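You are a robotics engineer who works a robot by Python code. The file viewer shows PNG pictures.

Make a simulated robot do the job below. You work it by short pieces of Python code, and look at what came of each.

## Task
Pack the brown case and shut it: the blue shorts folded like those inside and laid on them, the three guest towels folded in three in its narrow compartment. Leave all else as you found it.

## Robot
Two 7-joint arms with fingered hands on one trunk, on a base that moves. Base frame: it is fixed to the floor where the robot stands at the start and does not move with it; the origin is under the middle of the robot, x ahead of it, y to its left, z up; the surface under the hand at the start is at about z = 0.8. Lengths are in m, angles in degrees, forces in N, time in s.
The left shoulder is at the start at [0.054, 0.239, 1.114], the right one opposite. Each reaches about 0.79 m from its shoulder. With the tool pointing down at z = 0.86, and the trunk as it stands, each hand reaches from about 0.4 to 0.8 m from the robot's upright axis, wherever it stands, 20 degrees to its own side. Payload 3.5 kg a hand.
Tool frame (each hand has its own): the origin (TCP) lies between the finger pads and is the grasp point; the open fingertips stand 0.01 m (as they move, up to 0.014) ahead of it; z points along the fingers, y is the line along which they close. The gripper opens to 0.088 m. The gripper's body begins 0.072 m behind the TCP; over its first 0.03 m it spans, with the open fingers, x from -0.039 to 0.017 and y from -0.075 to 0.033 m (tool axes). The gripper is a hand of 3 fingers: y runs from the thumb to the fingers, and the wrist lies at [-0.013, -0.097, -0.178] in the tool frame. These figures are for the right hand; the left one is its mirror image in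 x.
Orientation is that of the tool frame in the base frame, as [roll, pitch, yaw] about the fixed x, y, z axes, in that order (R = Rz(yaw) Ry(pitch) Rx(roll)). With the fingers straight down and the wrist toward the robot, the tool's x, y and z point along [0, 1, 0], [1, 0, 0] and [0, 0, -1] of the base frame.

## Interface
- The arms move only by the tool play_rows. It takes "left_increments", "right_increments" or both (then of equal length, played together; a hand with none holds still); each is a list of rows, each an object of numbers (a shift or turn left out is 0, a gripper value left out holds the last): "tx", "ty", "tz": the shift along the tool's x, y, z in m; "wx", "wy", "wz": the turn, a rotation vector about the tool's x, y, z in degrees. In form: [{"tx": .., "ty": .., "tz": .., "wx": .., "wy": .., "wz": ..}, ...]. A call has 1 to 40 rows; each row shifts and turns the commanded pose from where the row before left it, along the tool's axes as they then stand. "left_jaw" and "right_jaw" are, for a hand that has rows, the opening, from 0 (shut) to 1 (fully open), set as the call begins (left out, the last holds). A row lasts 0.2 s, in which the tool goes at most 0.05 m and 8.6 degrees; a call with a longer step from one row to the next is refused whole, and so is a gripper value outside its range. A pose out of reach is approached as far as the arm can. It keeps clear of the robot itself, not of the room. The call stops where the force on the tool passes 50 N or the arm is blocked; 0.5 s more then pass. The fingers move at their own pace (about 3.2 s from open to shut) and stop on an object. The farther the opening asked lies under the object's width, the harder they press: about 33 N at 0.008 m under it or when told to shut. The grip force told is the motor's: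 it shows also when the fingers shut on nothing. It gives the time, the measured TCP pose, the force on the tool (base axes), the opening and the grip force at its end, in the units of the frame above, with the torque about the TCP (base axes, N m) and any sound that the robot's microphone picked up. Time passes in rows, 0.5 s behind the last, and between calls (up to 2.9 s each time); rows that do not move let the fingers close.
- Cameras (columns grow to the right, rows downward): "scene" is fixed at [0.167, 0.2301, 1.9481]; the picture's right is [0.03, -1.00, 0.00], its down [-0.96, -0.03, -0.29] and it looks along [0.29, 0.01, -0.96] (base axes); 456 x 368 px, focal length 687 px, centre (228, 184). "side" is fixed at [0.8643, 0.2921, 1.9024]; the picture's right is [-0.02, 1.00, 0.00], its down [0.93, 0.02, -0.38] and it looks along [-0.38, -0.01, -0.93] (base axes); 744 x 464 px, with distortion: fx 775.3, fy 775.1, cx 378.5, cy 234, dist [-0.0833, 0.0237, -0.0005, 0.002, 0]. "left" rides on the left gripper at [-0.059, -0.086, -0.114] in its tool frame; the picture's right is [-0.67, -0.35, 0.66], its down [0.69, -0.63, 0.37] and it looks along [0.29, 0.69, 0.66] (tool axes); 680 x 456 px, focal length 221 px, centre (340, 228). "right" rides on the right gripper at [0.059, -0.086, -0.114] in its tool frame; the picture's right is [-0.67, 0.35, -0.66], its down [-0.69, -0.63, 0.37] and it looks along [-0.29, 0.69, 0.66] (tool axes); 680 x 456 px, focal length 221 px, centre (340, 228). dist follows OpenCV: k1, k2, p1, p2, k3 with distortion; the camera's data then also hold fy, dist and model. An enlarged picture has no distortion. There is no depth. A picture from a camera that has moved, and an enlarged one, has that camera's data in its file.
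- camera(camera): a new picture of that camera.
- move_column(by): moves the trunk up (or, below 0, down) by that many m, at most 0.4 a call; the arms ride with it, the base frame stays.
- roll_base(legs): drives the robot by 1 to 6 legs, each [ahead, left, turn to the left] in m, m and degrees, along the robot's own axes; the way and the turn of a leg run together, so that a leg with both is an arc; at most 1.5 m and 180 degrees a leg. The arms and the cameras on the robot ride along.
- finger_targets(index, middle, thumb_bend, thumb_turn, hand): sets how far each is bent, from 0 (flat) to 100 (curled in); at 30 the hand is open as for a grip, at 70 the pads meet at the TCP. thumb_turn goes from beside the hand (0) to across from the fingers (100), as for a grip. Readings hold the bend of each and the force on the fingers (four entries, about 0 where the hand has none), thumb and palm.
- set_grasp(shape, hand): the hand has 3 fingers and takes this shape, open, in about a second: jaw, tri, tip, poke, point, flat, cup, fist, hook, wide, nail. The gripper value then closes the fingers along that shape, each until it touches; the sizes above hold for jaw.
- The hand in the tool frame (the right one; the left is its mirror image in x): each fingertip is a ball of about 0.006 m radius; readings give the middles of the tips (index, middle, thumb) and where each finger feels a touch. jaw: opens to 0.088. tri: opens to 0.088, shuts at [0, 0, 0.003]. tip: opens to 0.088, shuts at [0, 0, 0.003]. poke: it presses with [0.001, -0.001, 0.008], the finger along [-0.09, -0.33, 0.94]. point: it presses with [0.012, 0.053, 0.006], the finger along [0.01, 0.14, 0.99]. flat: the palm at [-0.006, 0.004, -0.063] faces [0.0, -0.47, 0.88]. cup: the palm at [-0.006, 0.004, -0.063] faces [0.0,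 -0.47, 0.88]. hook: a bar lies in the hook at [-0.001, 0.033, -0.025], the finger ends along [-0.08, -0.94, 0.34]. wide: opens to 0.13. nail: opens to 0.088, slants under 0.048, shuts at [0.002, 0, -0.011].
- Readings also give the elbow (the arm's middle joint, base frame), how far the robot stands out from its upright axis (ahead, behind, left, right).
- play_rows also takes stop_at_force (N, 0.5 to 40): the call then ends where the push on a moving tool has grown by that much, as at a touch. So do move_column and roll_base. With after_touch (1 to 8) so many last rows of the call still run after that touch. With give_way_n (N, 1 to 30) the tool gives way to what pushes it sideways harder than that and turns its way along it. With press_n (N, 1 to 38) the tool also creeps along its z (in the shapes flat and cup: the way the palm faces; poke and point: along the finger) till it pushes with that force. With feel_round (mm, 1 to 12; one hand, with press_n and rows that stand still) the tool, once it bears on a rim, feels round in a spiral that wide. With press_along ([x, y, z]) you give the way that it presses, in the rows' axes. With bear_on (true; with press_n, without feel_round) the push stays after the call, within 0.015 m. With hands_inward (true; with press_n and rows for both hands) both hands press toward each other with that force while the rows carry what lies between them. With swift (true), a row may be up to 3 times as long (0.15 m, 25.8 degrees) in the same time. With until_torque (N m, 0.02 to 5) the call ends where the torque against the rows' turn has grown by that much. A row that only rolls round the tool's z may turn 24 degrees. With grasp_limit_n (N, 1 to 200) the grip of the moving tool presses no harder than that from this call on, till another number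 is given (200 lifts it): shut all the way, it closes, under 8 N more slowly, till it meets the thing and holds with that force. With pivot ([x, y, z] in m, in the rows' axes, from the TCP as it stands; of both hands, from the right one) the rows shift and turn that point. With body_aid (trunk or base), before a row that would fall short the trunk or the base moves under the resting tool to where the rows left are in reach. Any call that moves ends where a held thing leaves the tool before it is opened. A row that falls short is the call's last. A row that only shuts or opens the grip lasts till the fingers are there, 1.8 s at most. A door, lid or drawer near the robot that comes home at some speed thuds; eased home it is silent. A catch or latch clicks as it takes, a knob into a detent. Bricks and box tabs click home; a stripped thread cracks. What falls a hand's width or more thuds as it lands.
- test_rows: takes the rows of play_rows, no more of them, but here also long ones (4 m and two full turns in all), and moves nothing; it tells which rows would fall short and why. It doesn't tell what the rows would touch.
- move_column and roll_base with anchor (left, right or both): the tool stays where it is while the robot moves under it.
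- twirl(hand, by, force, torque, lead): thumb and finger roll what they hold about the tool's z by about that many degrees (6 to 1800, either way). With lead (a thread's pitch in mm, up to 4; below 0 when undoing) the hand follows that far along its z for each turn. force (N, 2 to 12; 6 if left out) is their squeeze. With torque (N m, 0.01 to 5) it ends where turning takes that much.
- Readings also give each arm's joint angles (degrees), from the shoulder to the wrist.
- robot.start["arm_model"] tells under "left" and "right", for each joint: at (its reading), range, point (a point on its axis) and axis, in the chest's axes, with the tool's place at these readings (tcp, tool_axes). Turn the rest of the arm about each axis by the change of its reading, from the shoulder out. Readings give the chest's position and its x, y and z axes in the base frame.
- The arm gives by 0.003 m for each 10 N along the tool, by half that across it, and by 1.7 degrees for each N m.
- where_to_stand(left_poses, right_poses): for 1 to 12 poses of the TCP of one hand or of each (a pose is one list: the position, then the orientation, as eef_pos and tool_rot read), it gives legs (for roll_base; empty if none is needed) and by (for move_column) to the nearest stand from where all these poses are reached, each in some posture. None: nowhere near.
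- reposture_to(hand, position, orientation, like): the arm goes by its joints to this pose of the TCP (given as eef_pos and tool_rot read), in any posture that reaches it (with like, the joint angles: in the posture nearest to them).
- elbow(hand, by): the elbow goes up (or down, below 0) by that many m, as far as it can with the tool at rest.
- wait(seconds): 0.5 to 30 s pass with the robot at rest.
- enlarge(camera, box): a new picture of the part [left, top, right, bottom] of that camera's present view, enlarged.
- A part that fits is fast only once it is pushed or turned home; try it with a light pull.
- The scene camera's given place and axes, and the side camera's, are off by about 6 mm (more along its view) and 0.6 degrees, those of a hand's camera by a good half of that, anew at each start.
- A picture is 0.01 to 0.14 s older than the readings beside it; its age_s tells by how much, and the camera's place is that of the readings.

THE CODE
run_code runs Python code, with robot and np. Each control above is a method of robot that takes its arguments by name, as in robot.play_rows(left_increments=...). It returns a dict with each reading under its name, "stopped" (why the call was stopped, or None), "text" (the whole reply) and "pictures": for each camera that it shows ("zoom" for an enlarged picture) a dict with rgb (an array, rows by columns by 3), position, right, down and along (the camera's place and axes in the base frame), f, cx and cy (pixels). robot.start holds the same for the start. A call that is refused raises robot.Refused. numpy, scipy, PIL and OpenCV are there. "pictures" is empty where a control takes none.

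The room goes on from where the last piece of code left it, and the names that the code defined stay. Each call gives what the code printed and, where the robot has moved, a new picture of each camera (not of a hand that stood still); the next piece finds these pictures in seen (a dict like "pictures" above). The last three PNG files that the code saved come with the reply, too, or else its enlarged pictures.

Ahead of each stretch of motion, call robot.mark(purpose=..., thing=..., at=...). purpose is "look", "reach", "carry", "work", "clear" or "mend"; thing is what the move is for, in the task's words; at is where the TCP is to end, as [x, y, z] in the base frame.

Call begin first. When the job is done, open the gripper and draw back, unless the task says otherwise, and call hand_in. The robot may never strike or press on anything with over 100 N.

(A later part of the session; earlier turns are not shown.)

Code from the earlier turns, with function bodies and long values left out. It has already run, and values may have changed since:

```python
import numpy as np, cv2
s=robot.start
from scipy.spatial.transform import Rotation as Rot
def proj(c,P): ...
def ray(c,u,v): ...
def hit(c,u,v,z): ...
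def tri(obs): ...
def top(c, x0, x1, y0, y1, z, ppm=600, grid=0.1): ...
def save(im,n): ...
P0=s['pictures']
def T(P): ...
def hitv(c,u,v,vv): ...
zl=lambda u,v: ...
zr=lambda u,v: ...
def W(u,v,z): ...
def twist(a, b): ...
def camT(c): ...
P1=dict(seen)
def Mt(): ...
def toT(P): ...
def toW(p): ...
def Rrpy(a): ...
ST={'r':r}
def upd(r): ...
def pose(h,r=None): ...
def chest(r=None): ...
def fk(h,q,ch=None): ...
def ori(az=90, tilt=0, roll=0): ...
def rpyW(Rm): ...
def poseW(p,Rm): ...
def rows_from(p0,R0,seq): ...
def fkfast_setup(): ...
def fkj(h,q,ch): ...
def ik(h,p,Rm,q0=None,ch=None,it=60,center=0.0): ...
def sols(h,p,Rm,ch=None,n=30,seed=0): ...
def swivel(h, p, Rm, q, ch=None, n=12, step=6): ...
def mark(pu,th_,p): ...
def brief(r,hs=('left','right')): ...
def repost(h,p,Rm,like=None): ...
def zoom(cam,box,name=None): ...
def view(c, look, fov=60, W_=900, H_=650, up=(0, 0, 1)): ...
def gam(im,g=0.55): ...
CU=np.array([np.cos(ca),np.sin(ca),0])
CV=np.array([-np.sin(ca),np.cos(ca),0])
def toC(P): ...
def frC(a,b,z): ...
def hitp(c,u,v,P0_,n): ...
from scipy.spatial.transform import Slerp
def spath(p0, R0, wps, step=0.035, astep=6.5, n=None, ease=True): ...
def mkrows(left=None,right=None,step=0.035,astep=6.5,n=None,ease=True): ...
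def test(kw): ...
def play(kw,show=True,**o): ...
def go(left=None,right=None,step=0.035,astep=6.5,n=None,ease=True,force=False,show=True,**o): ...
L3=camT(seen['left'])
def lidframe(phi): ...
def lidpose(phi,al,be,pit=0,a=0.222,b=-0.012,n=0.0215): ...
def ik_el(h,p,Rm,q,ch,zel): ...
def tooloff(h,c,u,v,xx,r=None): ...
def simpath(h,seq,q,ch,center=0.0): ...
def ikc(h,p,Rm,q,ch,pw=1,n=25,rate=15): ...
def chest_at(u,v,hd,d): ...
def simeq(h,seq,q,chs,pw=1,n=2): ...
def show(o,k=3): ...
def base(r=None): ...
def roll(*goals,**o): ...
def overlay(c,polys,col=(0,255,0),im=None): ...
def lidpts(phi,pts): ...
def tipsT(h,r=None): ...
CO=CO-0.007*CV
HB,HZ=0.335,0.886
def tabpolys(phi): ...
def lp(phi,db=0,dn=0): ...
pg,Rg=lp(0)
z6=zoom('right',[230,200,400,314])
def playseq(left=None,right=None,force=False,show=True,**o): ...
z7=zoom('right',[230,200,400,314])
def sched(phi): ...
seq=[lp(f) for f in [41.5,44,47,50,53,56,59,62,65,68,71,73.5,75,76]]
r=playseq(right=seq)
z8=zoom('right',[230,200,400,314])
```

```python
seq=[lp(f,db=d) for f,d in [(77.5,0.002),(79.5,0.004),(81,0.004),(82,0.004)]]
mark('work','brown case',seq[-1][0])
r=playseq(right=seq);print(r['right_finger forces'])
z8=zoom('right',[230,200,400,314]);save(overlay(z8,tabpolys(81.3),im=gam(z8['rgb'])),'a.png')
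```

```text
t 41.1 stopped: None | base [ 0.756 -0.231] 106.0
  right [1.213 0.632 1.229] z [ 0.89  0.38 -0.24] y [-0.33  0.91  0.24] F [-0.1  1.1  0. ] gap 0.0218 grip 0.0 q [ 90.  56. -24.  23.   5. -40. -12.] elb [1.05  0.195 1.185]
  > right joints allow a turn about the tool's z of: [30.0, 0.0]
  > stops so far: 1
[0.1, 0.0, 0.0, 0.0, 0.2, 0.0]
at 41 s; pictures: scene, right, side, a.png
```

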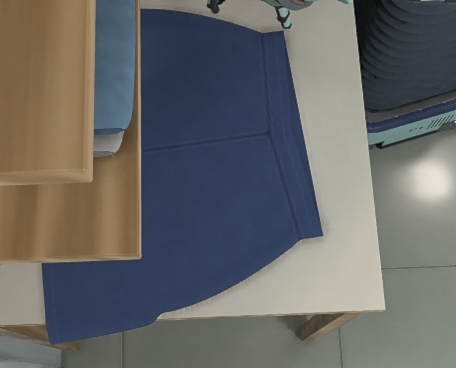

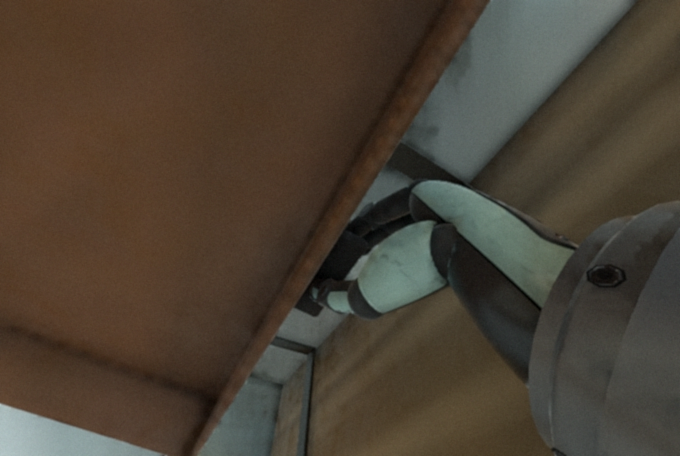

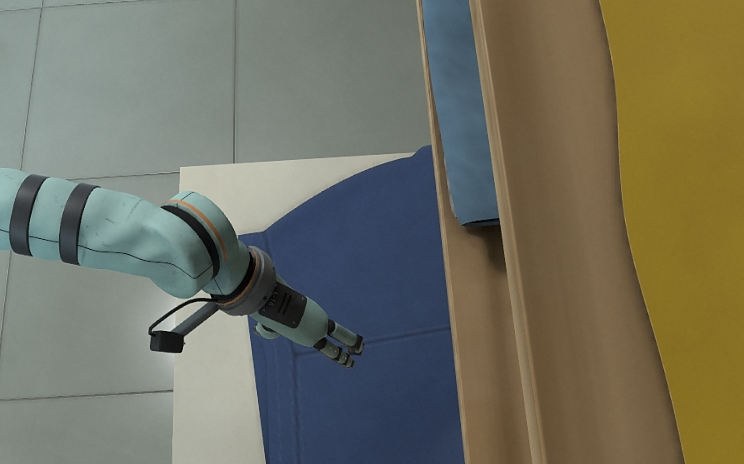

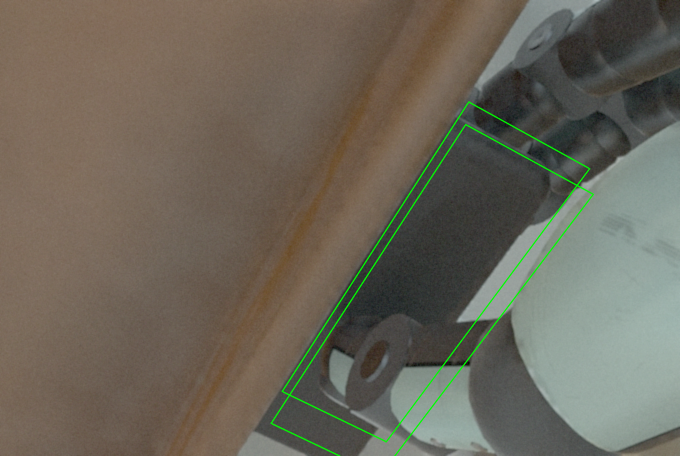

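```python
def sched(phi):
    return (np.interp(phi,[0,20,50,70,80,95],[-28,-22,-15,-18,-22,-30]),np.interp(phi,[0,1,8,20,50,70,80,95],[-14,-8,-5,0,35,62,70,76]),np.interp(phi,[0,0.5,2,8,16,30,50,80,95],[22,16,12,7,2,0,0,-7,-9]))
qn=np.array(ST['r']['right_joint angles'])
for stand in [(0.756,-0.231,106,0.02),(0.756,-0.235,125,0.02),(0.756,-0.24,135,0.02),(0.756,-0.235,125,-0.04),(0.756,-0.24,135,-0.04),(0.756,-0.24,145,0.0)]:
    ch=chest_at(*stand);q=qn;out=[]
    for f in (82,86,90,93,96,100):
        q,e,ea,pts=ikc('right',*lp(f,0.005),q,ch,2+1);out.append((f,round(e,3),int(q[3])))
    print(stand,out,np.round(q),pts[3],pts[5])
for f in (90,93,96,100):
    print(f,[p.round(3) for p in lidpts(f,[(-0.046,0.005,0.06),(0.498,0.005,0.06)])])
print(hit(camT(P1['left']),300,92,0.8),hit(camT(P1['left']),365,5,0.8),hit(L3,340,85,0.8),hit(L3,298,190,0.8))
```

```text
(0.756, -0.231, 106, 0.02) [(82, np.float64(0.0), 17), (86, np.float64(0.022), 19), (90, np.float64(0.044), 19), (93, np.float64(0.06), 19), (96, np.float64(0.076), 19), (100, np.float64(0.102), 19)] [ 89.  52.   4.  19.   5. -35. -54.] [1.042 0.196 1.182] [1.108 0.467 1.252]
(0.756, -0.235, 125, 0.02) [(82, np.float64(0.0), 49), (86, np.float64(0.0), 34), (90, np.float64(0.009), 6), (93, np.float64(0.026), 6), (96, np.float64(0.042), 4), (100, np.float64(0.069), 7)] [ 88.  78. -88.   8.  86. -21. -50.] [0.998 0.247 1.19 ] [1.101 0.511 1.235]
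(0.756, -0.24, 135, 0.02) [(82, np.float64(0.0), 50), (86, np.float64(0.0), 36), (90, np.float64(0.006), 10), (93, np.float64(0.024), 4), (96, np.float64(0.043), 4), (100, np.float64(0.071), 4)] [ 80.  86. -24.   5.  46. -27. -68.] [0.959 0.261 1.211] [1.068 0.524 1.252]
(0.756, -0.235, 125, -0.04) [(82, np.float64(0.0), 48), (86, np.float64(0.0), 32), (90, np.float64(0.01), 5), (93, np.float64(0.027), 5), (96, np.float64(0.044), 5), (100, np.float64(0.068), 5)] [106.  79. -19.   5.  27. -33. -70.] [0.975 0.256 1.184] [1.076 0.515 1.256]
(0.756, -0.24, 135, -0.04) [(82, np.float64(0.0), 45), (86, np.float64(0.0), 27), (90, np.float64(0.013), 9), (93, np.float64(0.028), 14), (96, np.float64(0.044), 14), (100, np.float64(0.067), 14)] [ 82.  93.  -2.  15.  35. -36. -71.] [0.971 0.265 1.154] [1.078 0.516 1.246]
(0.756, -0.24, 145, 0.0) [(82, np.float64(0.0), 48), (86, np.float64(0.0), 31), (90, np.float64(0.011), 10), (93, np.float64(0.028), 5), (96, np.float64(0.043), 5), (100, np.float64(0.066), 6)] [ 40. 100.  40.   6.  32. -28. -78.] [0.959 0.262 1.19 ] [1.091 0.511 1.244]
90 [array([0.948, 0.731, 1.216]), array([1.491, 0.705, 1.216])]
93 [array([0.948, 0.748, 1.212]), array([1.492, 0.722, 1.212])]
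96 [array([0.949, 0.765, 1.208]), array([1.493, 0.739, 1.208])]
100 [array([0.95 , 0.787, 1.201]), array([1.494, 0.761, 1.201])]
[0.277 0.765 0.8  ] [0.576 0.755 0.8  ] [1.009 0.749 0.8  ] [0.596 0.729 0.8  ]
at 41 s; pictures: none, as the robot has not moved
```

```python
mark('work','brown case',lp(87,0.005)[0])
r=roll((0.756,-0.235,123),anchor='right');print(r['right_finger forces'])
z8=zoom('right',[230,200,400,314]);save(overlay(z8,tabpolys(81.3),im=gam(z8['rgb'])),'a.png')
for end in (86,87,88,89):
    seq=[lp(f,0.005) for f in np.linspace(83,end,4)];print(end);test({'right_increments':rows_from(*pose('right'),seq)})
```

```text
t 44.1 stopped: None | base [ 0.758 -0.235] 122.8
  left [0.257 0.081 1.111] z [-0. -0. -1.] y [ 0.05  1.   -0.  ] F [-0.2  0.7 -1.2] gap 0.0878 grip 0.1 q [-34. 142.  47.  91. 151. -51.  -0.] elb [ 0.293 -0.299  1.322]
  right [1.209 0.632 1.228] z [ 0.89  0.39 -0.23] y [-0.34  0.91  0.23] F [-1.9  2.4  0.4] gap 0.0227 grip 0.0 q [ 52.  85.  -8.  50.  24. -52.  -7.] elb [1.089 0.203 1.153]
  > stops so far: 1
[0.0, 0.0, 0.0, 0.1, 0.1, 0.1]
86
TEST 4 rows: every row is in reach
87
TEST 4 rows: every row is in reach
88
TEST 4 rows: every row is in reach
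89
TEST 4 rows: right hand would fall short: row 4 (row 4: the arm is stretched; short by 0.003 m and 0.0 degrees; no clear posture reaches the last pose from here; it does with the base 0.1 m ahead and 0.0 to the left; with body_aid the robot looks for a place from which the rows are in reach)
at 44 s; pictures: scene, right, left, side, a.png
```

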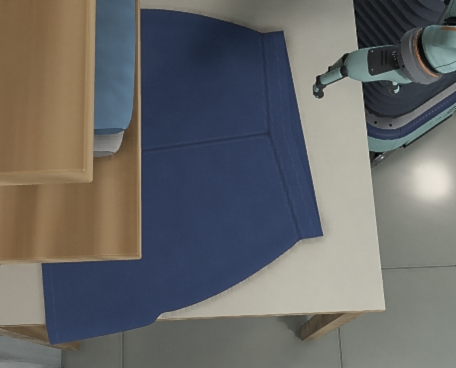

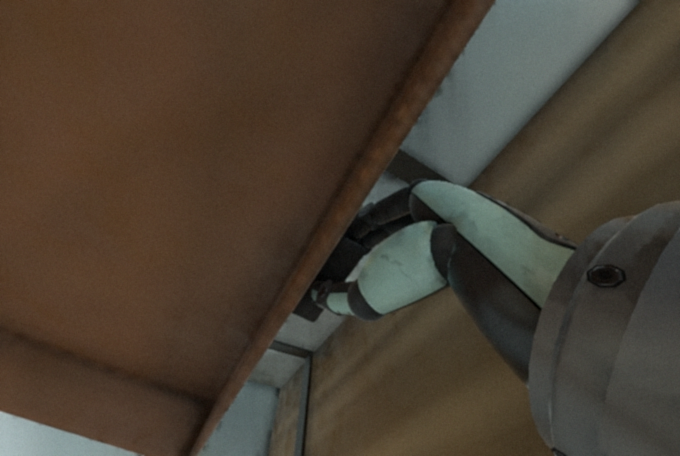

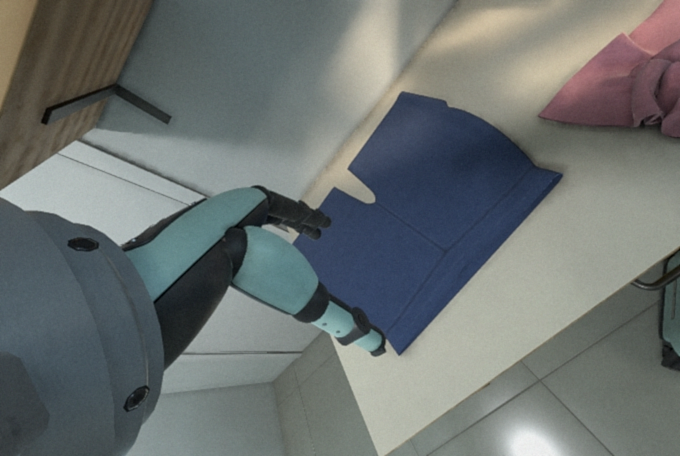

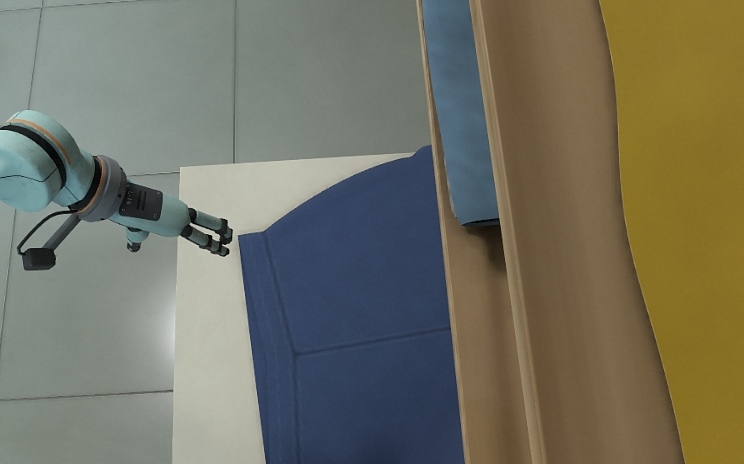

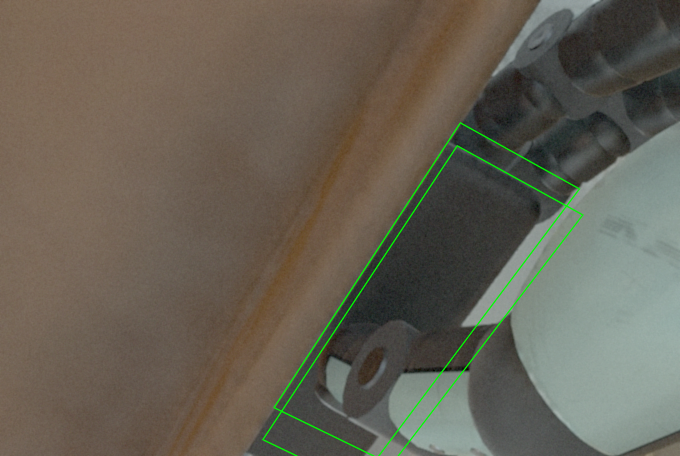

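```python
seq=[lp(f,0.005) for f in [83,84.5,86,87.2,88]]
r=playseq(right=seq);print(r['right_finger forces'])
z8=zoom('right',[230,200,400,314]);save(overlay(z8,tabpolys(87.3),im=gam(z8['rgb'])),'a.png')
```

```text
t 46.1 stopped: None | base [ 0.758 -0.235] 122.8
  right [1.214 0.669 1.229] z [ 0.88  0.42 -0.21] y [-0.39  0.9   0.17] F [ 0.1 -0.6 -0.3] gap 0.0231 grip 0.1 q [ 78.  78. -19.  22.  20. -34. -30.] elb [1.029 0.234 1.187]
  > right joints allow a turn about the tool's z of: [0.0, 0.0]
  > stops so far: 1
[0.1, 0.0, 0.0, 0.0, 0.5, 0.0]
at 46 s; pictures: scene, right, side, a.png
```

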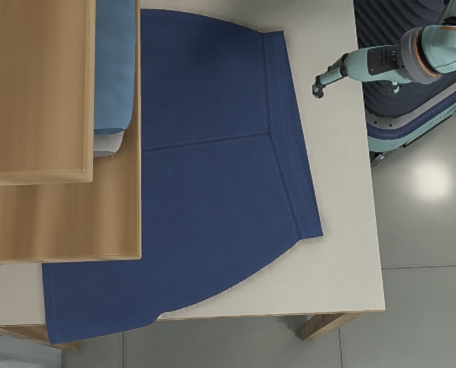

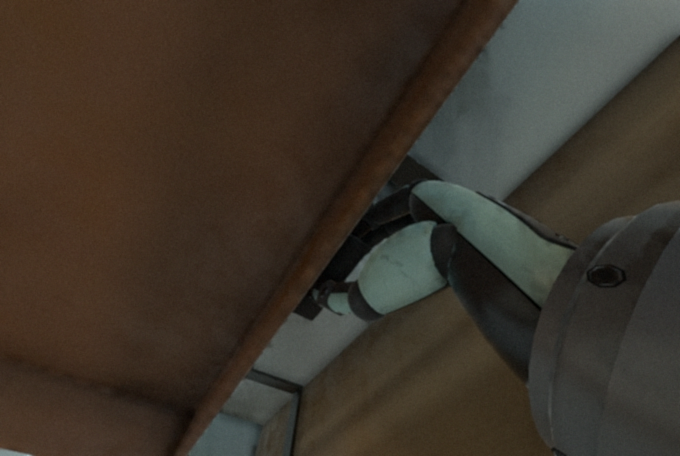

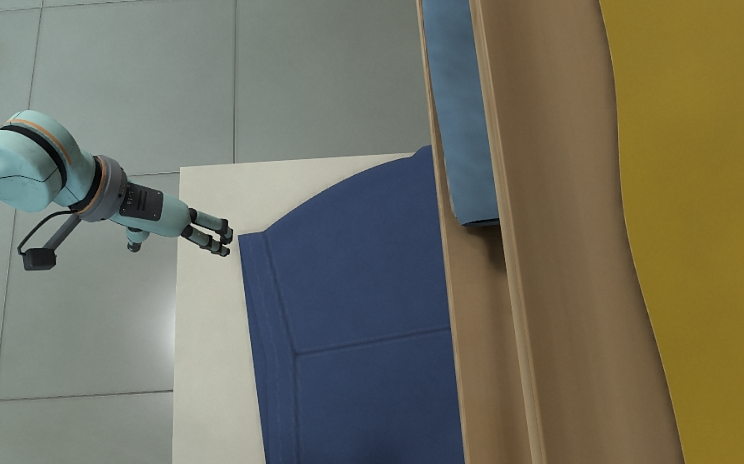

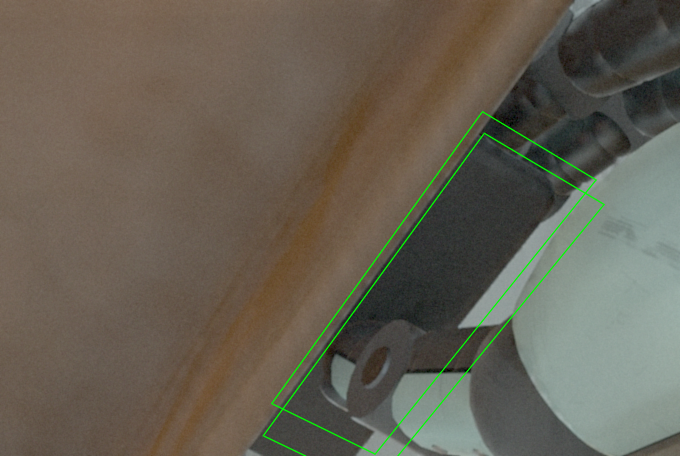

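```python
LIDPOSE=pose('right');LIDBASE=base();LIDQ=np.array(ST['r']['right_joint angles'])
mark('clear','brown case',pose('right')[0])
r=play({'right_increments':[{}]*6},right_jaw=0.55);print(r['right_finger forces'])
z9=zoom('right',[230,200,400,314]);save(overlay(z9,tabpolys(87.3),im=gam(z9['rgb'])),'a.png')
```

```text
t 48.1 stopped: None | base [ 0.758 -0.235] 122.8
  right [1.213 0.669 1.229] z [ 0.88  0.42 -0.21] y [-0.39  0.9   0.17] F [-0.3 -0.2  0. ] gap 0.0493 grip 0.0 q [ 78.  78. -19.  22.  20. -34. -30.] elb [1.029 0.234 1.187]
  > right joints allow a turn about the tool's z of: [0.0, 0.0]
  > stops so far: 1
[0.1, 0.1, 0.0, 0.1, 0.0, 0.0]
at 48 s; pictures: scene, right, side, a.png
```

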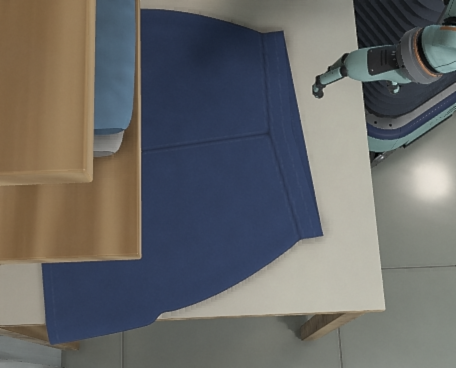

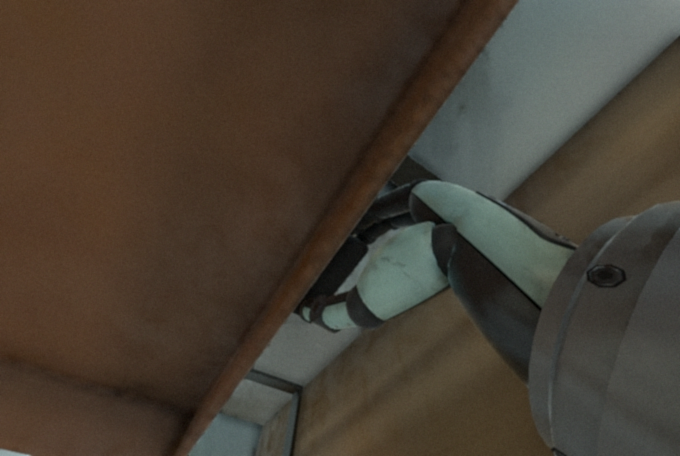

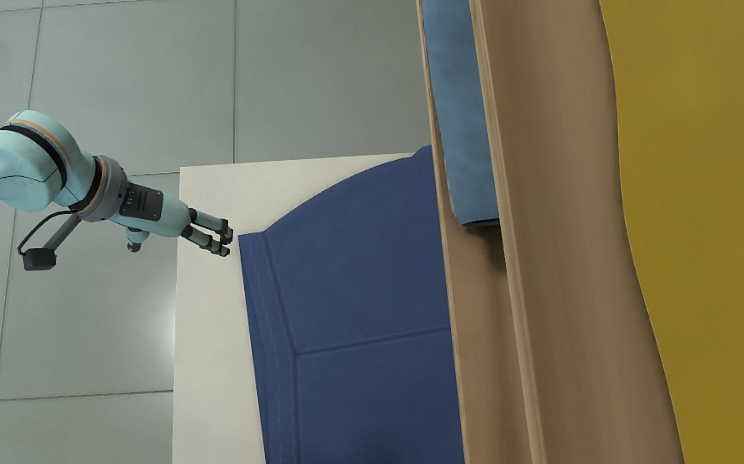

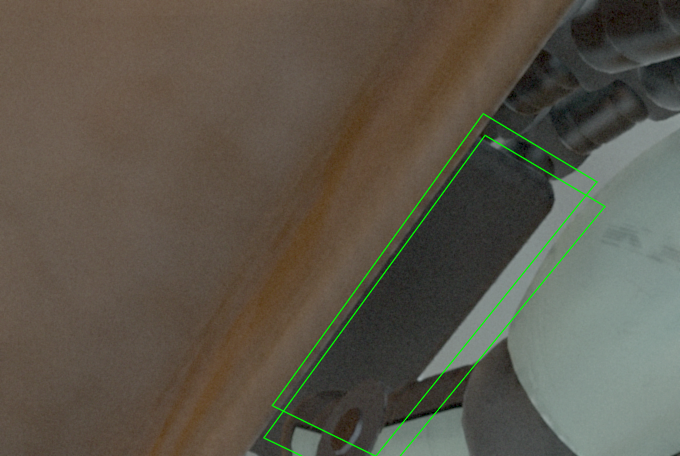

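```python
MASKP=np.array([(345,215),(415,178),(460,185),(575,245),(600,222),(680,200),(680,456),(555,456),(528,390),(450,288),(355,335),(290,362),(283,335),(355,285),(385,232),(358,238)],np.int32)
MASK=np.zeros((456,680),'u1');cv2.fillPoly(MASK,[MASKP],1)
CAMR={}
for h in('left','right'):
    p,Rm=pose(h,s);c=camT(P0[h]);CAMR[h]={k:Rm.T@c[k] for k in('right','down','along')};CAMR[h]['position']=Rm.T@(c['position']-p)
def camat(h,p,Rm):
    c={k:Rm@v for k,v in CAMR[h].items()};c['position']=c['position']+p;c.update(f=221.4,cx=340,cy=228);return c
def vis(h,p,Rm,pts):
    uv,Z=proj(camat(h,np.array(p,float),Rm),np.array(pts));M=MASK if h=='right' else MASK[:,::-1]
    ok=(Z>0)&(uv[:,0]>3)&(uv[:,0]<677)&(uv[:,1]>3)&(uv[:,1]<453)
    ok[ok]=M[uv[ok,1].astype(int),uv[ok,0].astype(int)]==0
    return ok.mean()
cpts=[frC(a,b,0.84) for a in np.linspace(-0.04,0.5,10) for b in np.linspace(0,0.33,6)]
qn=np.array(ST['r']['right_joint angles']);res=[]
for u in (1.05,1.15,1.25):
  for v in (0.25,0.33,0.4):
    for az in (50,70,90,110):
      for tl in (0,-15,20):
        p=np.array([u,v,1.08]);Rm=ori(az,tl);res.append((vis('right',p,Rm,cpts),u,v,az,tl))
res.sort(reverse=True)
for x in res[:14]:
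    p=np.array([x[1],x[2],1.08]);q,e,ea,pts=ikc('right',p,ori(x[3],x[4]),[44,62,-5,100,60,-100,60],chest(),3);print(np.round(x,2),np.round(q),round(e,3),pts[3])
```

```text
[ 0.95  1.05  0.25 50.   20.  ] [ -64.   84.   87.  142.  112. -140.  150.] 0.023 [1.217 0.025 1.2  ]
[ 0.93  1.15  0.25 50.    0.  ] [ -55.   65.   88.  128.  114. -128.  113.] 0.0 [ 1.237 -0.052  1.135]
[ 0.9   1.25  0.25 90.   20.  ] [ -33.   43.   95.  112.  108. -101.   25.] 0.0 [ 1.204 -0.086  1.001]
[ 0.9   1.25  0.25 70.    0.  ] [ -44.   56.   91.  109.  110. -119.   61.] 0.0 [ 1.231 -0.066  1.074]
[ 0.9   1.15  0.25 70.   20.  ] [ -36.   47.   85.  140.   91. -112.   75.] 0.0 [ 1.212 -0.08   1.017]
[  0.9    1.15   0.25  50.   -15.  ] [ -60.   70.   89.  116.  129. -130.  110.] 0.0 [ 1.235 -0.036  1.164]
[ 0.88  1.25  0.33 90.    0.  ] [ -30.   67.   82.   89.  110. -116.   36.] 0.0 [1.22  0.015 1.076]
[  0.88   1.25   0.25 110.    20.  ] [ -34.   48.   95.   99.  128. -106.    6.] 0.0 [ 1.213 -0.073  1.018]
[ 0.88  1.15  0.33 70.   20.  ] [ -25.   56.   73.  127.   81. -112.   73.] 0.0 [ 1.207 -0.004  1.018]
[ 0.88  1.05  0.33 50.   20.  ] [ -40.   87.   63.  134.   98. -139.  144.] 0.0 [1.207 0.065 1.161]
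[ 0.88  1.05  0.25 50.    0.  ] [ -61.   79.   90.  137.  125. -134.  140.] 0.0 [1.225 0.007 1.187]
[  0.87   1.25   0.4  110.   -15.  ] [  -4.   90.   53.   47.  118. -126.   11.] 0.0 [1.173 0.123 1.152]
[  0.87   1.25   0.25  70.   -15.  ] [ -52.   65.   89.   97.  124. -127.   66.] 0.0 [ 1.236 -0.043  1.126]
[ 0.87  1.15  0.33 50.    0.  ] [ -42.   76.   75.  113.  106. -128.  109.] 0.0 [1.224 0.023 1.131]
at 48 s; pictures: none, as the robot has not moved
```

```python
p0,R0_=pose('right')
w1=p0-0.06*R0_[:,2]*np.array([1,1,0])+[0,0,0.018]
w2=np.array([1.15,0.53,1.235])
pe,Re=np.array([1.25,0.27,1.08]),ori(75,5)
Rmid=Slerp([0,1],Rot.from_matrix([R0_,Re]))(0.15).as_matrix()
wps=[(w1,R0_),(w2,Rmid),(pe,Re)]
seq=spath(p0,R0_,wps);o=simeq('right',seq,qn,chest(),3);show(o,3)
mark('clear','brown case',pe)
r=go(right=wps,right_jaw=0.8)
R6=camT(robot.camera(camera='right')['pictures']['right'])
```

```text
[ 61.  82. -11.  52.  25. -58. -13.] 0.0 0.0 elb [1.068 0.221 1.155] wr [1.045 0.478 1.281]
    [ 25.  91.  15.  82.  45. -84.  10.] 0.0 0.0 elb [1.138 0.165 1.152] wr [1.035 0.392 1.294]
    [   5.   84.   48.  100.   65. -114.   30.] 0.0 0.0 elb [1.166 0.134 1.115] wr [1.053 0.307 1.313]
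    [ -21.   76.   75.  110.   89. -125.   52.] 0.0 0.0 elb [1.207 0.062 1.1  ] wr [1.108 0.235 1.307]
    [ -34.   64.   87.  112.  100. -120.   56.] 0.0 0.0 elb [ 1.225 -0.007  1.075] wr [1.175 0.187 1.28 ]
    [ -38.   55.   89.  109.  105. -115.   53.] 0.0 0.0 elb [ 1.225 -0.052  1.053] wr [1.233 0.159 1.249]
t 50.8 stopped: stopped in row 8 (right hand): the arm was blocked (hand on something outside); the commanded pose is now the measured one | base [ 0.758 -0.235] 122.8
  right [1.154 0.517 1.218] z [ 0.83  0.34 -0.45] y [-0.28  0.94  0.18] F [ 0.3  3.5 -4.3] gap 0.0725 grip 0.2 q [ 16.  85.  34.  92.  50. -98.  11.] elb [1.147 0.153 1.12 ]
  > right joints allow a turn about the tool's z of: [150.0, -100.0]
  > the right wrist leant on something, up to 74 N
  > hardest press of base, trunk or arm so far: 70 N
  > stops so far: 2
  > stopped in row 8 (right hand): the arm was blocked (hand on something outside); the commanded pose is now the measured one
at 51 s; hardest press of base, trunk or arm so far: 70 N; pictures: scene, right, left, side
```

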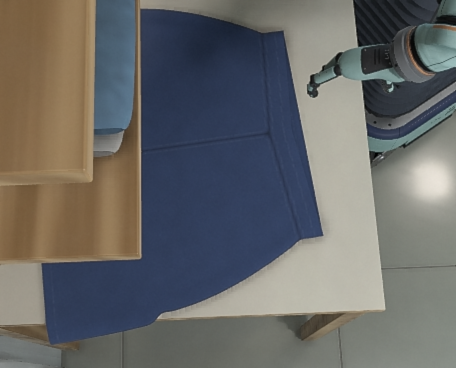

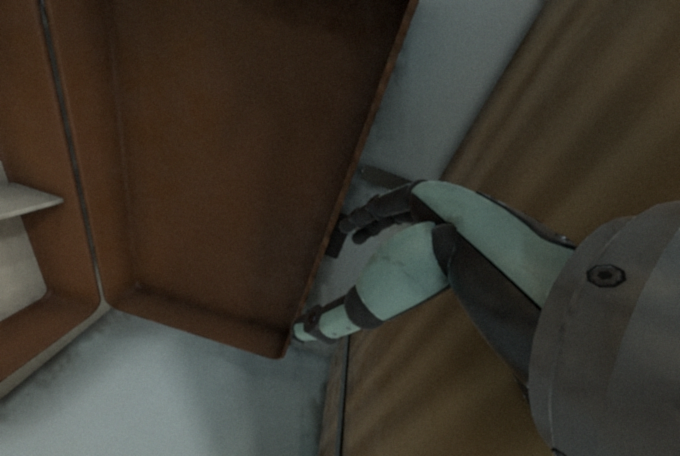

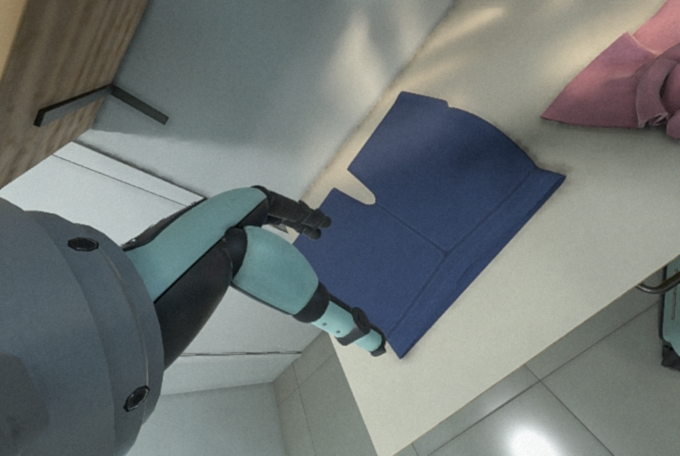

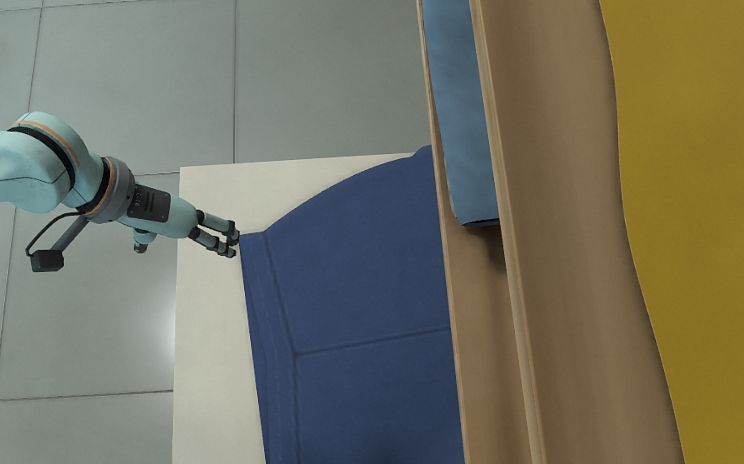

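```python
print(chest(),r['trunk travel left (down, up)'],pose('left')[0])
q=np.array(r['right_joint angles']);print(fkj('right',q,chest())[2])
def spheres(h,q,ch):
    tcp,Rm,pts,_=fkj(h,q,ch);S=[];sx=1 if h=='right' else -1
    for t in (0.3,0.65): S.append((pts[1]+(pts[3]-pts[1])*t,0.075,'upper'))
    S.append((pts[3],0.09,'elbow'))
    for t in (0.25,0.5,0.75): S.append((pts[3]+(pts[5]-pts[3])*t,0.065,'fore'))
    S.append((pts[5],0.065,'wrist'));S.append((pts[6],0.055,'flange'))
    S.append((tcp+Rm@[-0.01*sx,-0.022,-0.092],0.05,'palm'));S.append((tcp+Rm@[0.059*sx,-0.086,-0.114],0.025,'cam'))
    return S
def boxd(p,lo,hi):
    d=np.maximum(np.maximum(np.array(lo)-p,p-np.array(hi)),0);n=np.linalg.norm(d)
    return n if n>0 else -min(np.min(p-np.array(lo)),np.min(np.array(hi)-p))
OBS={'table':([-0.02,0.0,0.68],[1.62,0.76,0.803]),'side':([1.03,-0.75,0],[1.65,0.02,0.785]),'shelf':([0.0,0.34,1.345],[1.62,0.76,1.8]),'wall':([-2,0.735,0],[3,1,3]),'wall2':([1.6,-2,0],[2,1,3]),
 'br1':([1.13,0.45,1.33],[1.16,0.76,1.35])}
LIDANG=[88]
def clear(h,q,ch):
    best=(9,'')
    for c,rad,nm in spheres(h,q,ch):
        for k,(lo,hi) in OBS.items():
            d=boxd(c,lo,hi)-rad
            if d<best[0]:best=(d,nm+'-'+k)
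        d=boxd(toC(c),[-0.046,0,0.8],[0.5,HB,0.886])-rad
        if d<best[0] and nm!='palm':best=(d,nm+'-case')
        if LIDANG[0] is not None:
            o,M=lidframe(LIDANG[0]);d=boxd(M.T@(c-o),[-0.046,-HB,0],[0.5,0,0.062])-rad
            if d<best[0]:best=(d,nm+'-lid')
    return best
def check(h,seq,chs=None,q0=None,verbose=True):
    worst=(9,'',0,0);ends=[]
    for pw in (1,3):
        q=np.array(q0 if q0 is not None else ST['r'][h+'_joint angles'],float)
        o=simeq(h,seq,q,chs if chs is not None else chest(),pw)
        for i,x in enumerate(o):
            d,nm=clear(h,x[0],(chs[i] if isinstance(chs,list) else chs) if chs is not None else chest())
            if d<worst[0]:worst=(round(float(d),3),nm,i,pw)
        ends.append((np.round(o[-1][0]),o[-1][3][3],round(max(x[1] for x in o),3)))
    if verbose: print('CHECK',h,len(seq),worst,'end',*ends[0],'|',ends[1][1],ends[1][2])
    return worst[0],ends
print('now',clear('right',q,chest()),'at lid',clear('right',LIDQ,chest()))
```

```text
(array([ 0.749, -0.204,  1.135]), array([[-0.539, -0.838, -0.083],
       [ 0.826, -0.545,  0.145],
       [-0.167,  0.01 ,  0.986]])) [-0.213, 0.242] [0.259 0.088 1.111]
[[ 0.876 -0.077  1.127]
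 [ 0.929 -0.036  1.126]
 [ 0.999  0.02   1.116]
 [ 1.152  0.168  1.112]
 [ 1.132  0.244  1.168]
 [ 1.044  0.365  1.291]
 [ 1.071  0.411  1.278]]
now (np.float64(-0.011300066365483918), 'wrist-shelf') at lid (np.float64(-0.01700914239726139), 'palm-lid')
at 51 s; hardest press of base, trunk or arm so far: 70 N; pictures: none, as the robot has not moved
```

```python
p0,R0_=pose('right')
pe,Re=np.array([1.25,0.27,1.06]),ori(75,5)
wps=[(p0+[0,-0.005,-0.05],R0_),(p0+[0.03,-0.06,-0.115],Slerp([0,1],Rot.from_matrix([R0_,Re]))(0.25).as_matrix()),(pe,Re)]
seq=spath(p0,R0_,wps)
o=simeq('right',seq,q,chest(),3)
for x in o: print(clear('right',x[0],chest()),x[3][5])
```

```text
(np.float64(0.01010435088184053), 'wrist-shelf') [1.04  0.365 1.27 ]
(np.float64(0.03089205112421517), 'wrist-shelf') [1.04  0.363 1.249]
(np.float64(0.04675130425291302), 'wrist-shelf') [1.043 0.359 1.233]
(np.float64(0.060661413219999794), 'wrist-shelf') [1.056 0.346 1.219]
(np.float64(0.07140197195621975), 'wrist-shelf') [1.075 0.325 1.209]
(np.float64(0.07390000991929216), 'wrist-shelf') [1.094 0.305 1.21 ]
(np.float64(0.07802520466717719), 'wrist-shelf') [1.114 0.285 1.213]
(np.float64(0.0853359146971478), 'wrist-shelf') [1.136 0.263 1.216]
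(np.float64(0.09527071722574798), 'wrist-shelf') [1.157 0.241 1.219]
(np.float64(0.10671287572728416), 'wrist-shelf') [1.177 0.221 1.221]
(np.float64(0.11847833624819754), 'wrist-shelf') [1.194 0.203 1.223]
(np.float64(0.12973673219719156), 'wrist-shelf') [1.209 0.186 1.225]
(np.float64(0.1402854366134879), 'wrist-shelf') [1.222 0.172 1.227]
(np.float64(0.1505522655833365), 'wrist-shelf') [1.233 0.159 1.229]
at 51 s; hardest press of base, trunk or arm so far: 70 N; pictures: none, as the robot has not moved
```

```python
def brief(r,hs=('left','right')):
    print('t',r['time'],'stopped:',r['stopped'],'| base',np.round(base(r),3))
    for h in hs:
        p,Rm=pose(h,r)
        print(' ',h,p,'z',Rm[:,2].round(2),'y',Rm[:,1].round(2),'F',(Mt()@np.array(r[h+'_force'])).round(1),'gap',r[h+'_finger_gap'],'grip',r[h+'_finger_force'],'ff',r[h+'_finger forces'],'q',np.round(r[h+'_joint angles']),'elb',toT(r[h+'_elbow']))
    known=('time','left_','right_','trunk travel','robot x','stands out','chest','hardest press of base, trunk or arm so far: 70','stops so far: 2','left joints allow','right joints allow')
    for l in r['text'].split('\n'):
        if not l.startswith(known): print('  >',l)
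def playseq(left=None,right=None,force=False,show=True,minclear=0.005,dry=False,**o):
    kw={}
    for h,sq in (('left',left),('right',right)):
        if sq is None: continue
        kw[h+'_increments']=rows_from(*pose(h),sq)
        d,_=check(h,sq)
        if d<minclear and not dry: raise RuntimeError('clearance %s %.3f'%(h,d))
    t=robot.test_rows(**kw)['text']
    if 'would fall short' in t:
        if not force and not dry: raise RuntimeError(t)
        print(t)
    if dry: return
    return play(kw,show,**o)
def go(left=None,right=None,step=0.035,astep=6.5,n=None,ease=True,**o):
    w={'left':left,'right':right};seqs={}
    for h in w:
        if w[h] is not None: seqs[h]=spath(*pose(h),w[h],step,astep,n,ease)
    N=max(len(v) for v in seqs.values())
    for h in seqs:
        if len(seqs[h])!=N: seqs[h]=spath(*pose(h),w[h],step,astep,N,ease)
    return playseq(**seqs,**o)
mark('mend','brown case',pe)
r=go(right=wps,minclear=0.0);print(chest())
```

```text
CHECK right 14 (0.01, 'wrist-shelf', 0, 1) end [ 101.   59.   94.  112.  -18. -125.  -54.] [0.967 0.266 1.21 ] 0.0 | [ 1.225 -0.057  1.039] 0.0
t 54.8 stopped: None | base [  0.758  -0.235 122.8  ]
  right [1.25  0.264 1.063] z [ 0.02  0.09 -1.  ] y [0.26 0.96 0.09] F [-0.6  1.5  0.5] gap 0.0725 grip 0.0 ff [0.0, 0.0, 0.1, 0.0, 0.0, 0.0] q [ -18.   52.   90.  110.  106. -138.   57.] elb [ 1.191 -0.002  0.991]
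  > the right wrist leant on something, up to 35 N
(array([ 0.747, -0.219,  1.135]), array([[-0.538, -0.838, -0.085],
       [ 0.828, -0.545,  0.132],
       [-0.157,  0.001,  0.988]]))
at 55 s; hardest press of base, trunk or arm so far: 70 N; pictures: scene, right, left, side
```

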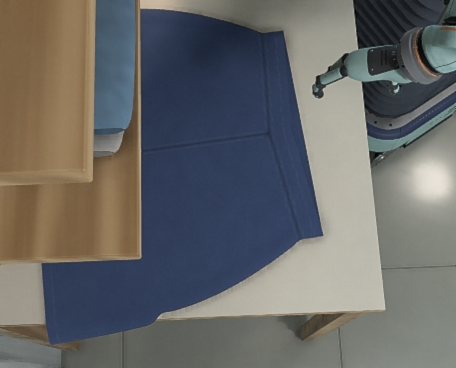

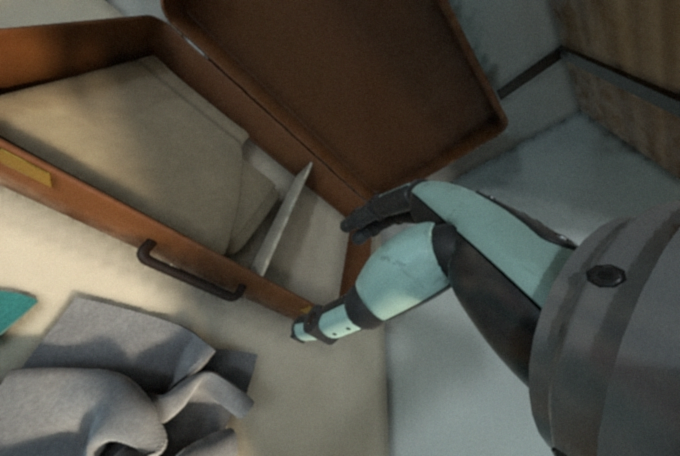

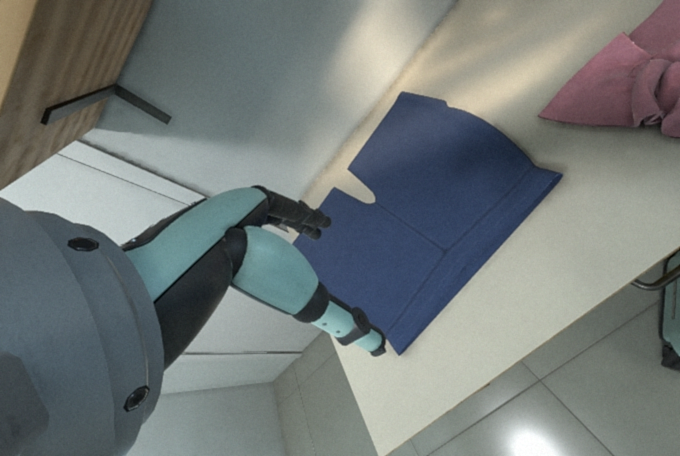

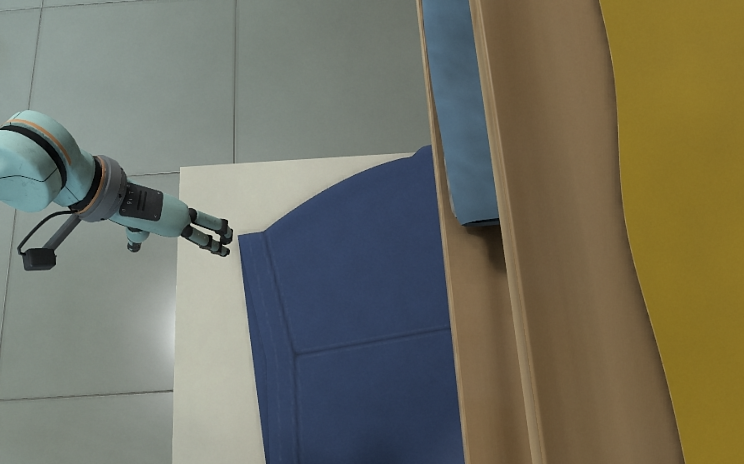

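```python
R6=camT(seen['right'])
zc1=zoom('right',[0,20,360,300]);save(gam(zc1['rgb'],0.65),'a.png')
zc2=zoom('right',[130,40,330,290]);save(gam(zc2['rgb'],0.6),'b.png')
def camC(c):
    M=np.stack([CU,CV,[0,0,1.]]);d=dict(c);d['position']=M@(c['position']-CO)
    for k in('right','down','along'):d[k]=M@c[k]
    return d
save(gam(top(camC(zc1),-0.1,0.55,-0.05,0.4,0.825,ppm=1600,grid=0.05),0.6),'c.png')
```

```text
at 55 s; hardest press of base, trunk or arm so far: 70 N; pictures: a.png, b.png, c.png
```

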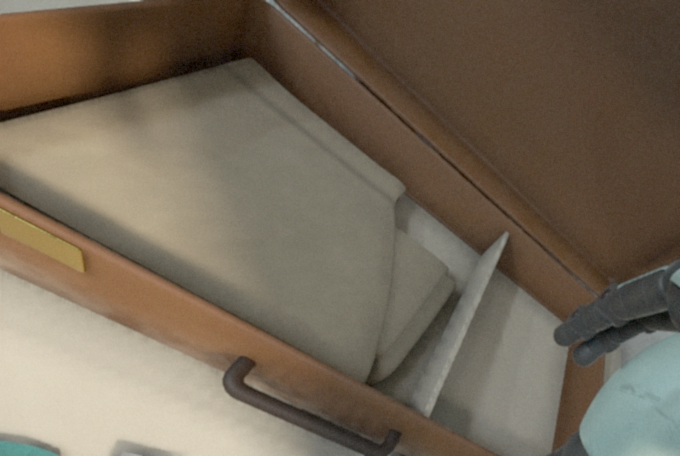

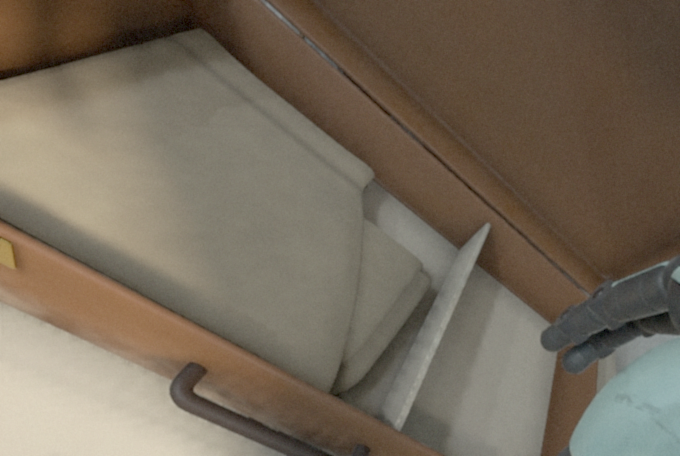

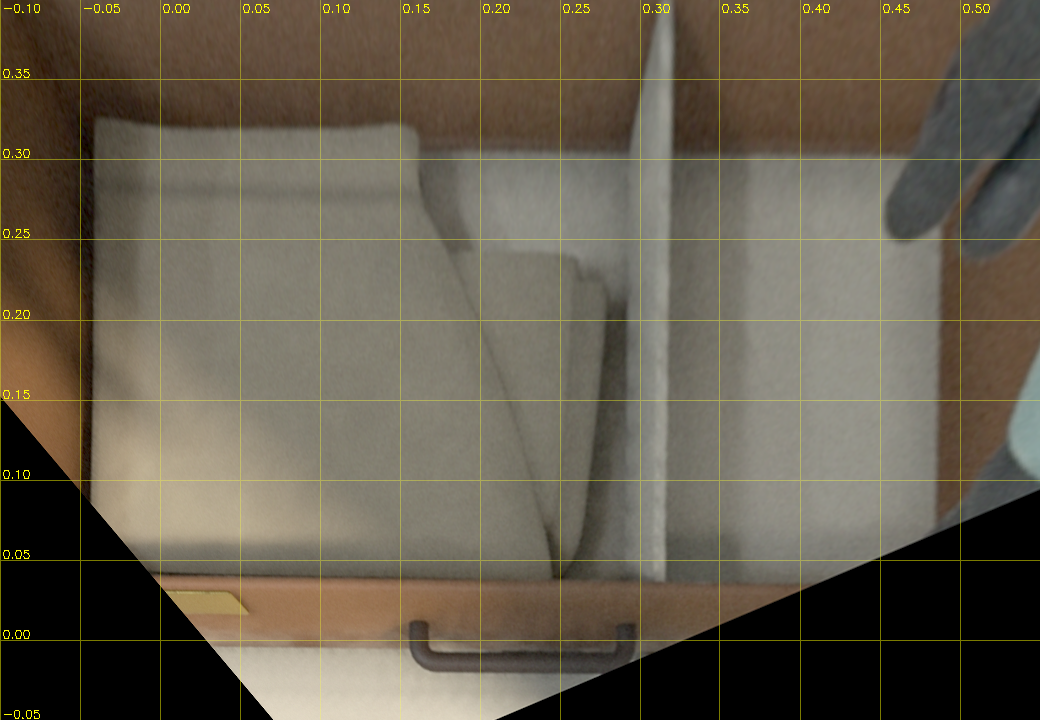

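```python
L1=camT(P1['left']);L6=camT(seen['left']);SC=camT(seen['scene']);SD=camT(seen['side'])
print('door handle',[hitp(L1,*px,[0,0.745,0],np.array([0,1,0])) for px in [(131,155),(185,183),(152,170),(136,203),(0,45),(250,181)]])
print('door handle tip',[hitp(L1,136,203,[0,vv,0],np.array([0,1,0])) for vv in (0.68,0.7)])
print('far wall floor',hit(L1,256,352,0),hit(L1,258,450,0),hit(L1,275,335,0),hit(L6,272,382,0),hit(L6,180,392,0),hit(L6,295,362,0))
zs=zoom('left',[270,70,590,380]);
a=top(zs,-0.15,0.65,0.0,0.78,0.805,ppm=750,grid=0.1);b=top(SC,-0.15,0.65,0.0,0.78,0.805,ppm=750,grid=0.1)
save(np.hstack([a,b]),'a.png')
zoom('scene',[20,240,200,361],'b.png')
```

```text
door handle [array([-0.204,  0.745,  1.087]), array([-0.216,  0.745,  0.933]), array([-0.222,  0.745,  1.027]), array([-0.371,  0.745,  1.021]), array([-0.091,  0.745,  1.342]), array([-0.087,  0.745,  0.762])]
door handle tip [array([-0.32 ,  0.68 ,  1.022]), array([-0.335,  0.7  ,  1.022])]
far wall floor [-1.271  0.679  0.   ] [-1.322  0.139  0.   ] [-1.029  0.679  0.   ] [-1.313  0.702  0.   ] [-3.029  1.451  0.   ] [-1.021  0.691  0.   ]
at 55 s; hardest press of base, trunk or arm so far: 70 N; pictures: a.png, b.png
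```

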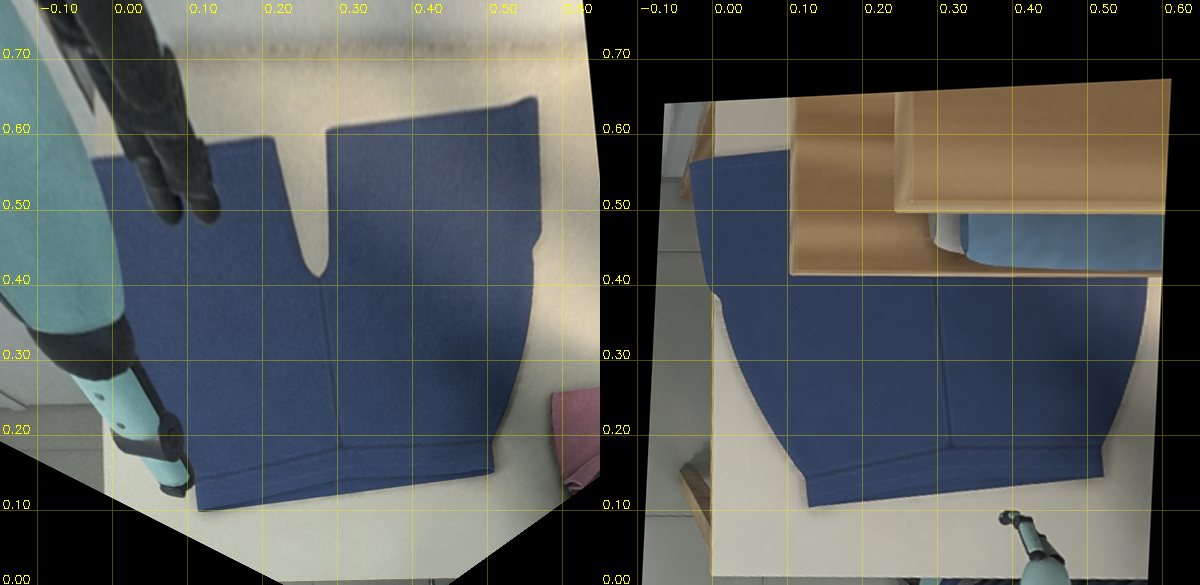

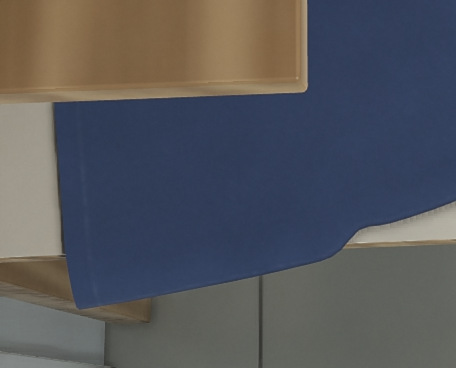

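```python
OBS['door']=([-1.3,0.68,0],[0,1,2.1]);OBS['handle']=([-0.38,0.62,0.95],[-0.15,0.75,1.1]);OBS['wall']=([-2,0.715,0],[3,1,3]);OBS['shelf']=([-0.02,0.33,1.345],[1.62,0.76,1.8])
OBS['br0']=([0.0,0.68,1.23],[1.6,0.76,1.35])
def bT(b):
    h=np.radians(b[2]);return np.array([b[0],b[1],0]),np.array([[np.cos(h),-np.sin(h),0],[np.sin(h),np.cos(h),0],[0,0,1]])
def rebase(p,Rm,b_from,b_to):
    # pose that, held while the base goes b_from -> b_to, ends at (p,Rm)
    o1,M1=bT(b_from);o2,M2=bT(b_to);return o1+M1@M2.T@(np.array(p,float)-o2),M1@M2.T@Rm
def legpath(a,b,n=12):
    l=twist(a,b);out=[]
    for t in np.linspace(0,1,n+1)[1:]:
        w=np.radians(l[2])*t;d=np.array(l[:2])*t
        if abs(w)>1e-5:d=np.array([[np.sin(w),-(1-np.cos(w))],[1-np.cos(w),np.sin(w)]])@d/w
        h=np.radians(a[2]);d=np.array([[np.cos(h),-np.sin(h)],[np.sin(h),np.cos(h)]])@d
        out.append((a[0]+d[0],a[1]+d[1],a[2]+l[2]*t))
    return out
def dnow(): return -ST['r']['trunk travel left (down, up)'][0]-0.193
def drivecheck(goals,qs=None,d=None,a=None):
    a=a or base();d=dnow() if d is None else d;w={'left':(9,),'right':(9,)};wb=9
    for g in goals:
        for b in legpath(a,g,20):
            for h in w:
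                q=np.array(qs[h] if qs else ST['r'][h+'_joint angles'],float);c=clear(h,q,chest_at(*b,d))
                if c[0]<w[h][0]:w[h]=(round(float(c[0]),3),c[1],np.round(b,2))
            wb=min(wb,boxd(np.array([b[0],b[1],0.7]),*OBS['table'])-0.205,boxd(np.array([b[0],b[1],0.7]),*OBS['side'])-0.205)
        a=g
    print('DRIVE',w,'column',round(wb,3));return min(w['left'][0],w['right'][0])
SA=(-0.44,0.08,7)
print(dnow())
Lpre=(np.array([-0.07,0.52,0.93]),ori(10,45));Rpre=(np.array([0.10,0.11,0.97]),ori(10,0))
wl=rebase(*Lpre,base(),SA);wr=rebase(*Rpre,base(),SA);print(wl[0],wr[0])
sl=spath(*pose('left'),[wl]);sr=spath(*pose('right'),[(np.array([0.9,0.22,1.03]),ori(100,0)),wr])
_,el=check('left',sl);_,er=check('right',sr)
for k in (0,1): drivecheck([SA],{'left':el[k][0],'right':er[k][0]})
print(el,er)
```

```text
0.01999999999999999
[ 0.201 -0.093  0.93 ] [0.496 0.238 0.97 ]
CHECK left 11 (0.191, 'palm-table', 10, 1) end [-19.  38.  18. 135.  23. -34.  39.] [ 0.423 -0.511  0.922] 0.0 | [ 0.417 -0.516  0.93 ] 0.0
CHECK right 26 (0.061, 'elbow-shelf', 18, 3) end [-64. 145.  77. 119.  77. -53. 100.] [0.978 0.206 1.257] 0.107 | [0.978 0.206 1.257] 0.107
DRIVE {'left': (0.05, 'palm-handle', array([-0.44,  0.08,  7.  ])), 'right': (0.128, 'elbow-shelf', array([  0.7 ,  -0.28, 117.01]))} column 0.078
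DRIVE {'left': (0.05, 'fore-handle', array([-0.44,  0.08,  7.  ])), 'right': (0.128, 'elbow-shelf', array([  0.7 ,  -0.28, 117.01]))} column 0.078
[(array([-19.,  38.,  18., 135.,  23., -34.,  39.]), array([ 0.423, -0.511,  0.922]), np.float64(0.0)), (array([-20.,  41.,  17., 135.,  20., -33.,  44.]), array([ 0.417, -0.516,  0.93 ]), np.float64(0.0))] [(array([-64., 145.,  77., 119.,  77., -53., 100.]), array([0.978, 0.206, 1.257]), np.float64(0.107)), (array([-64., 145.,  77., 119.,  77., -53., 100.]), array([0.978, 0.206, 1.257]), np.float64(0.107))]
at 55 s; hardest press of base, trunk or arm so far: 70 N; pictures: none, as the robot has not moved
```

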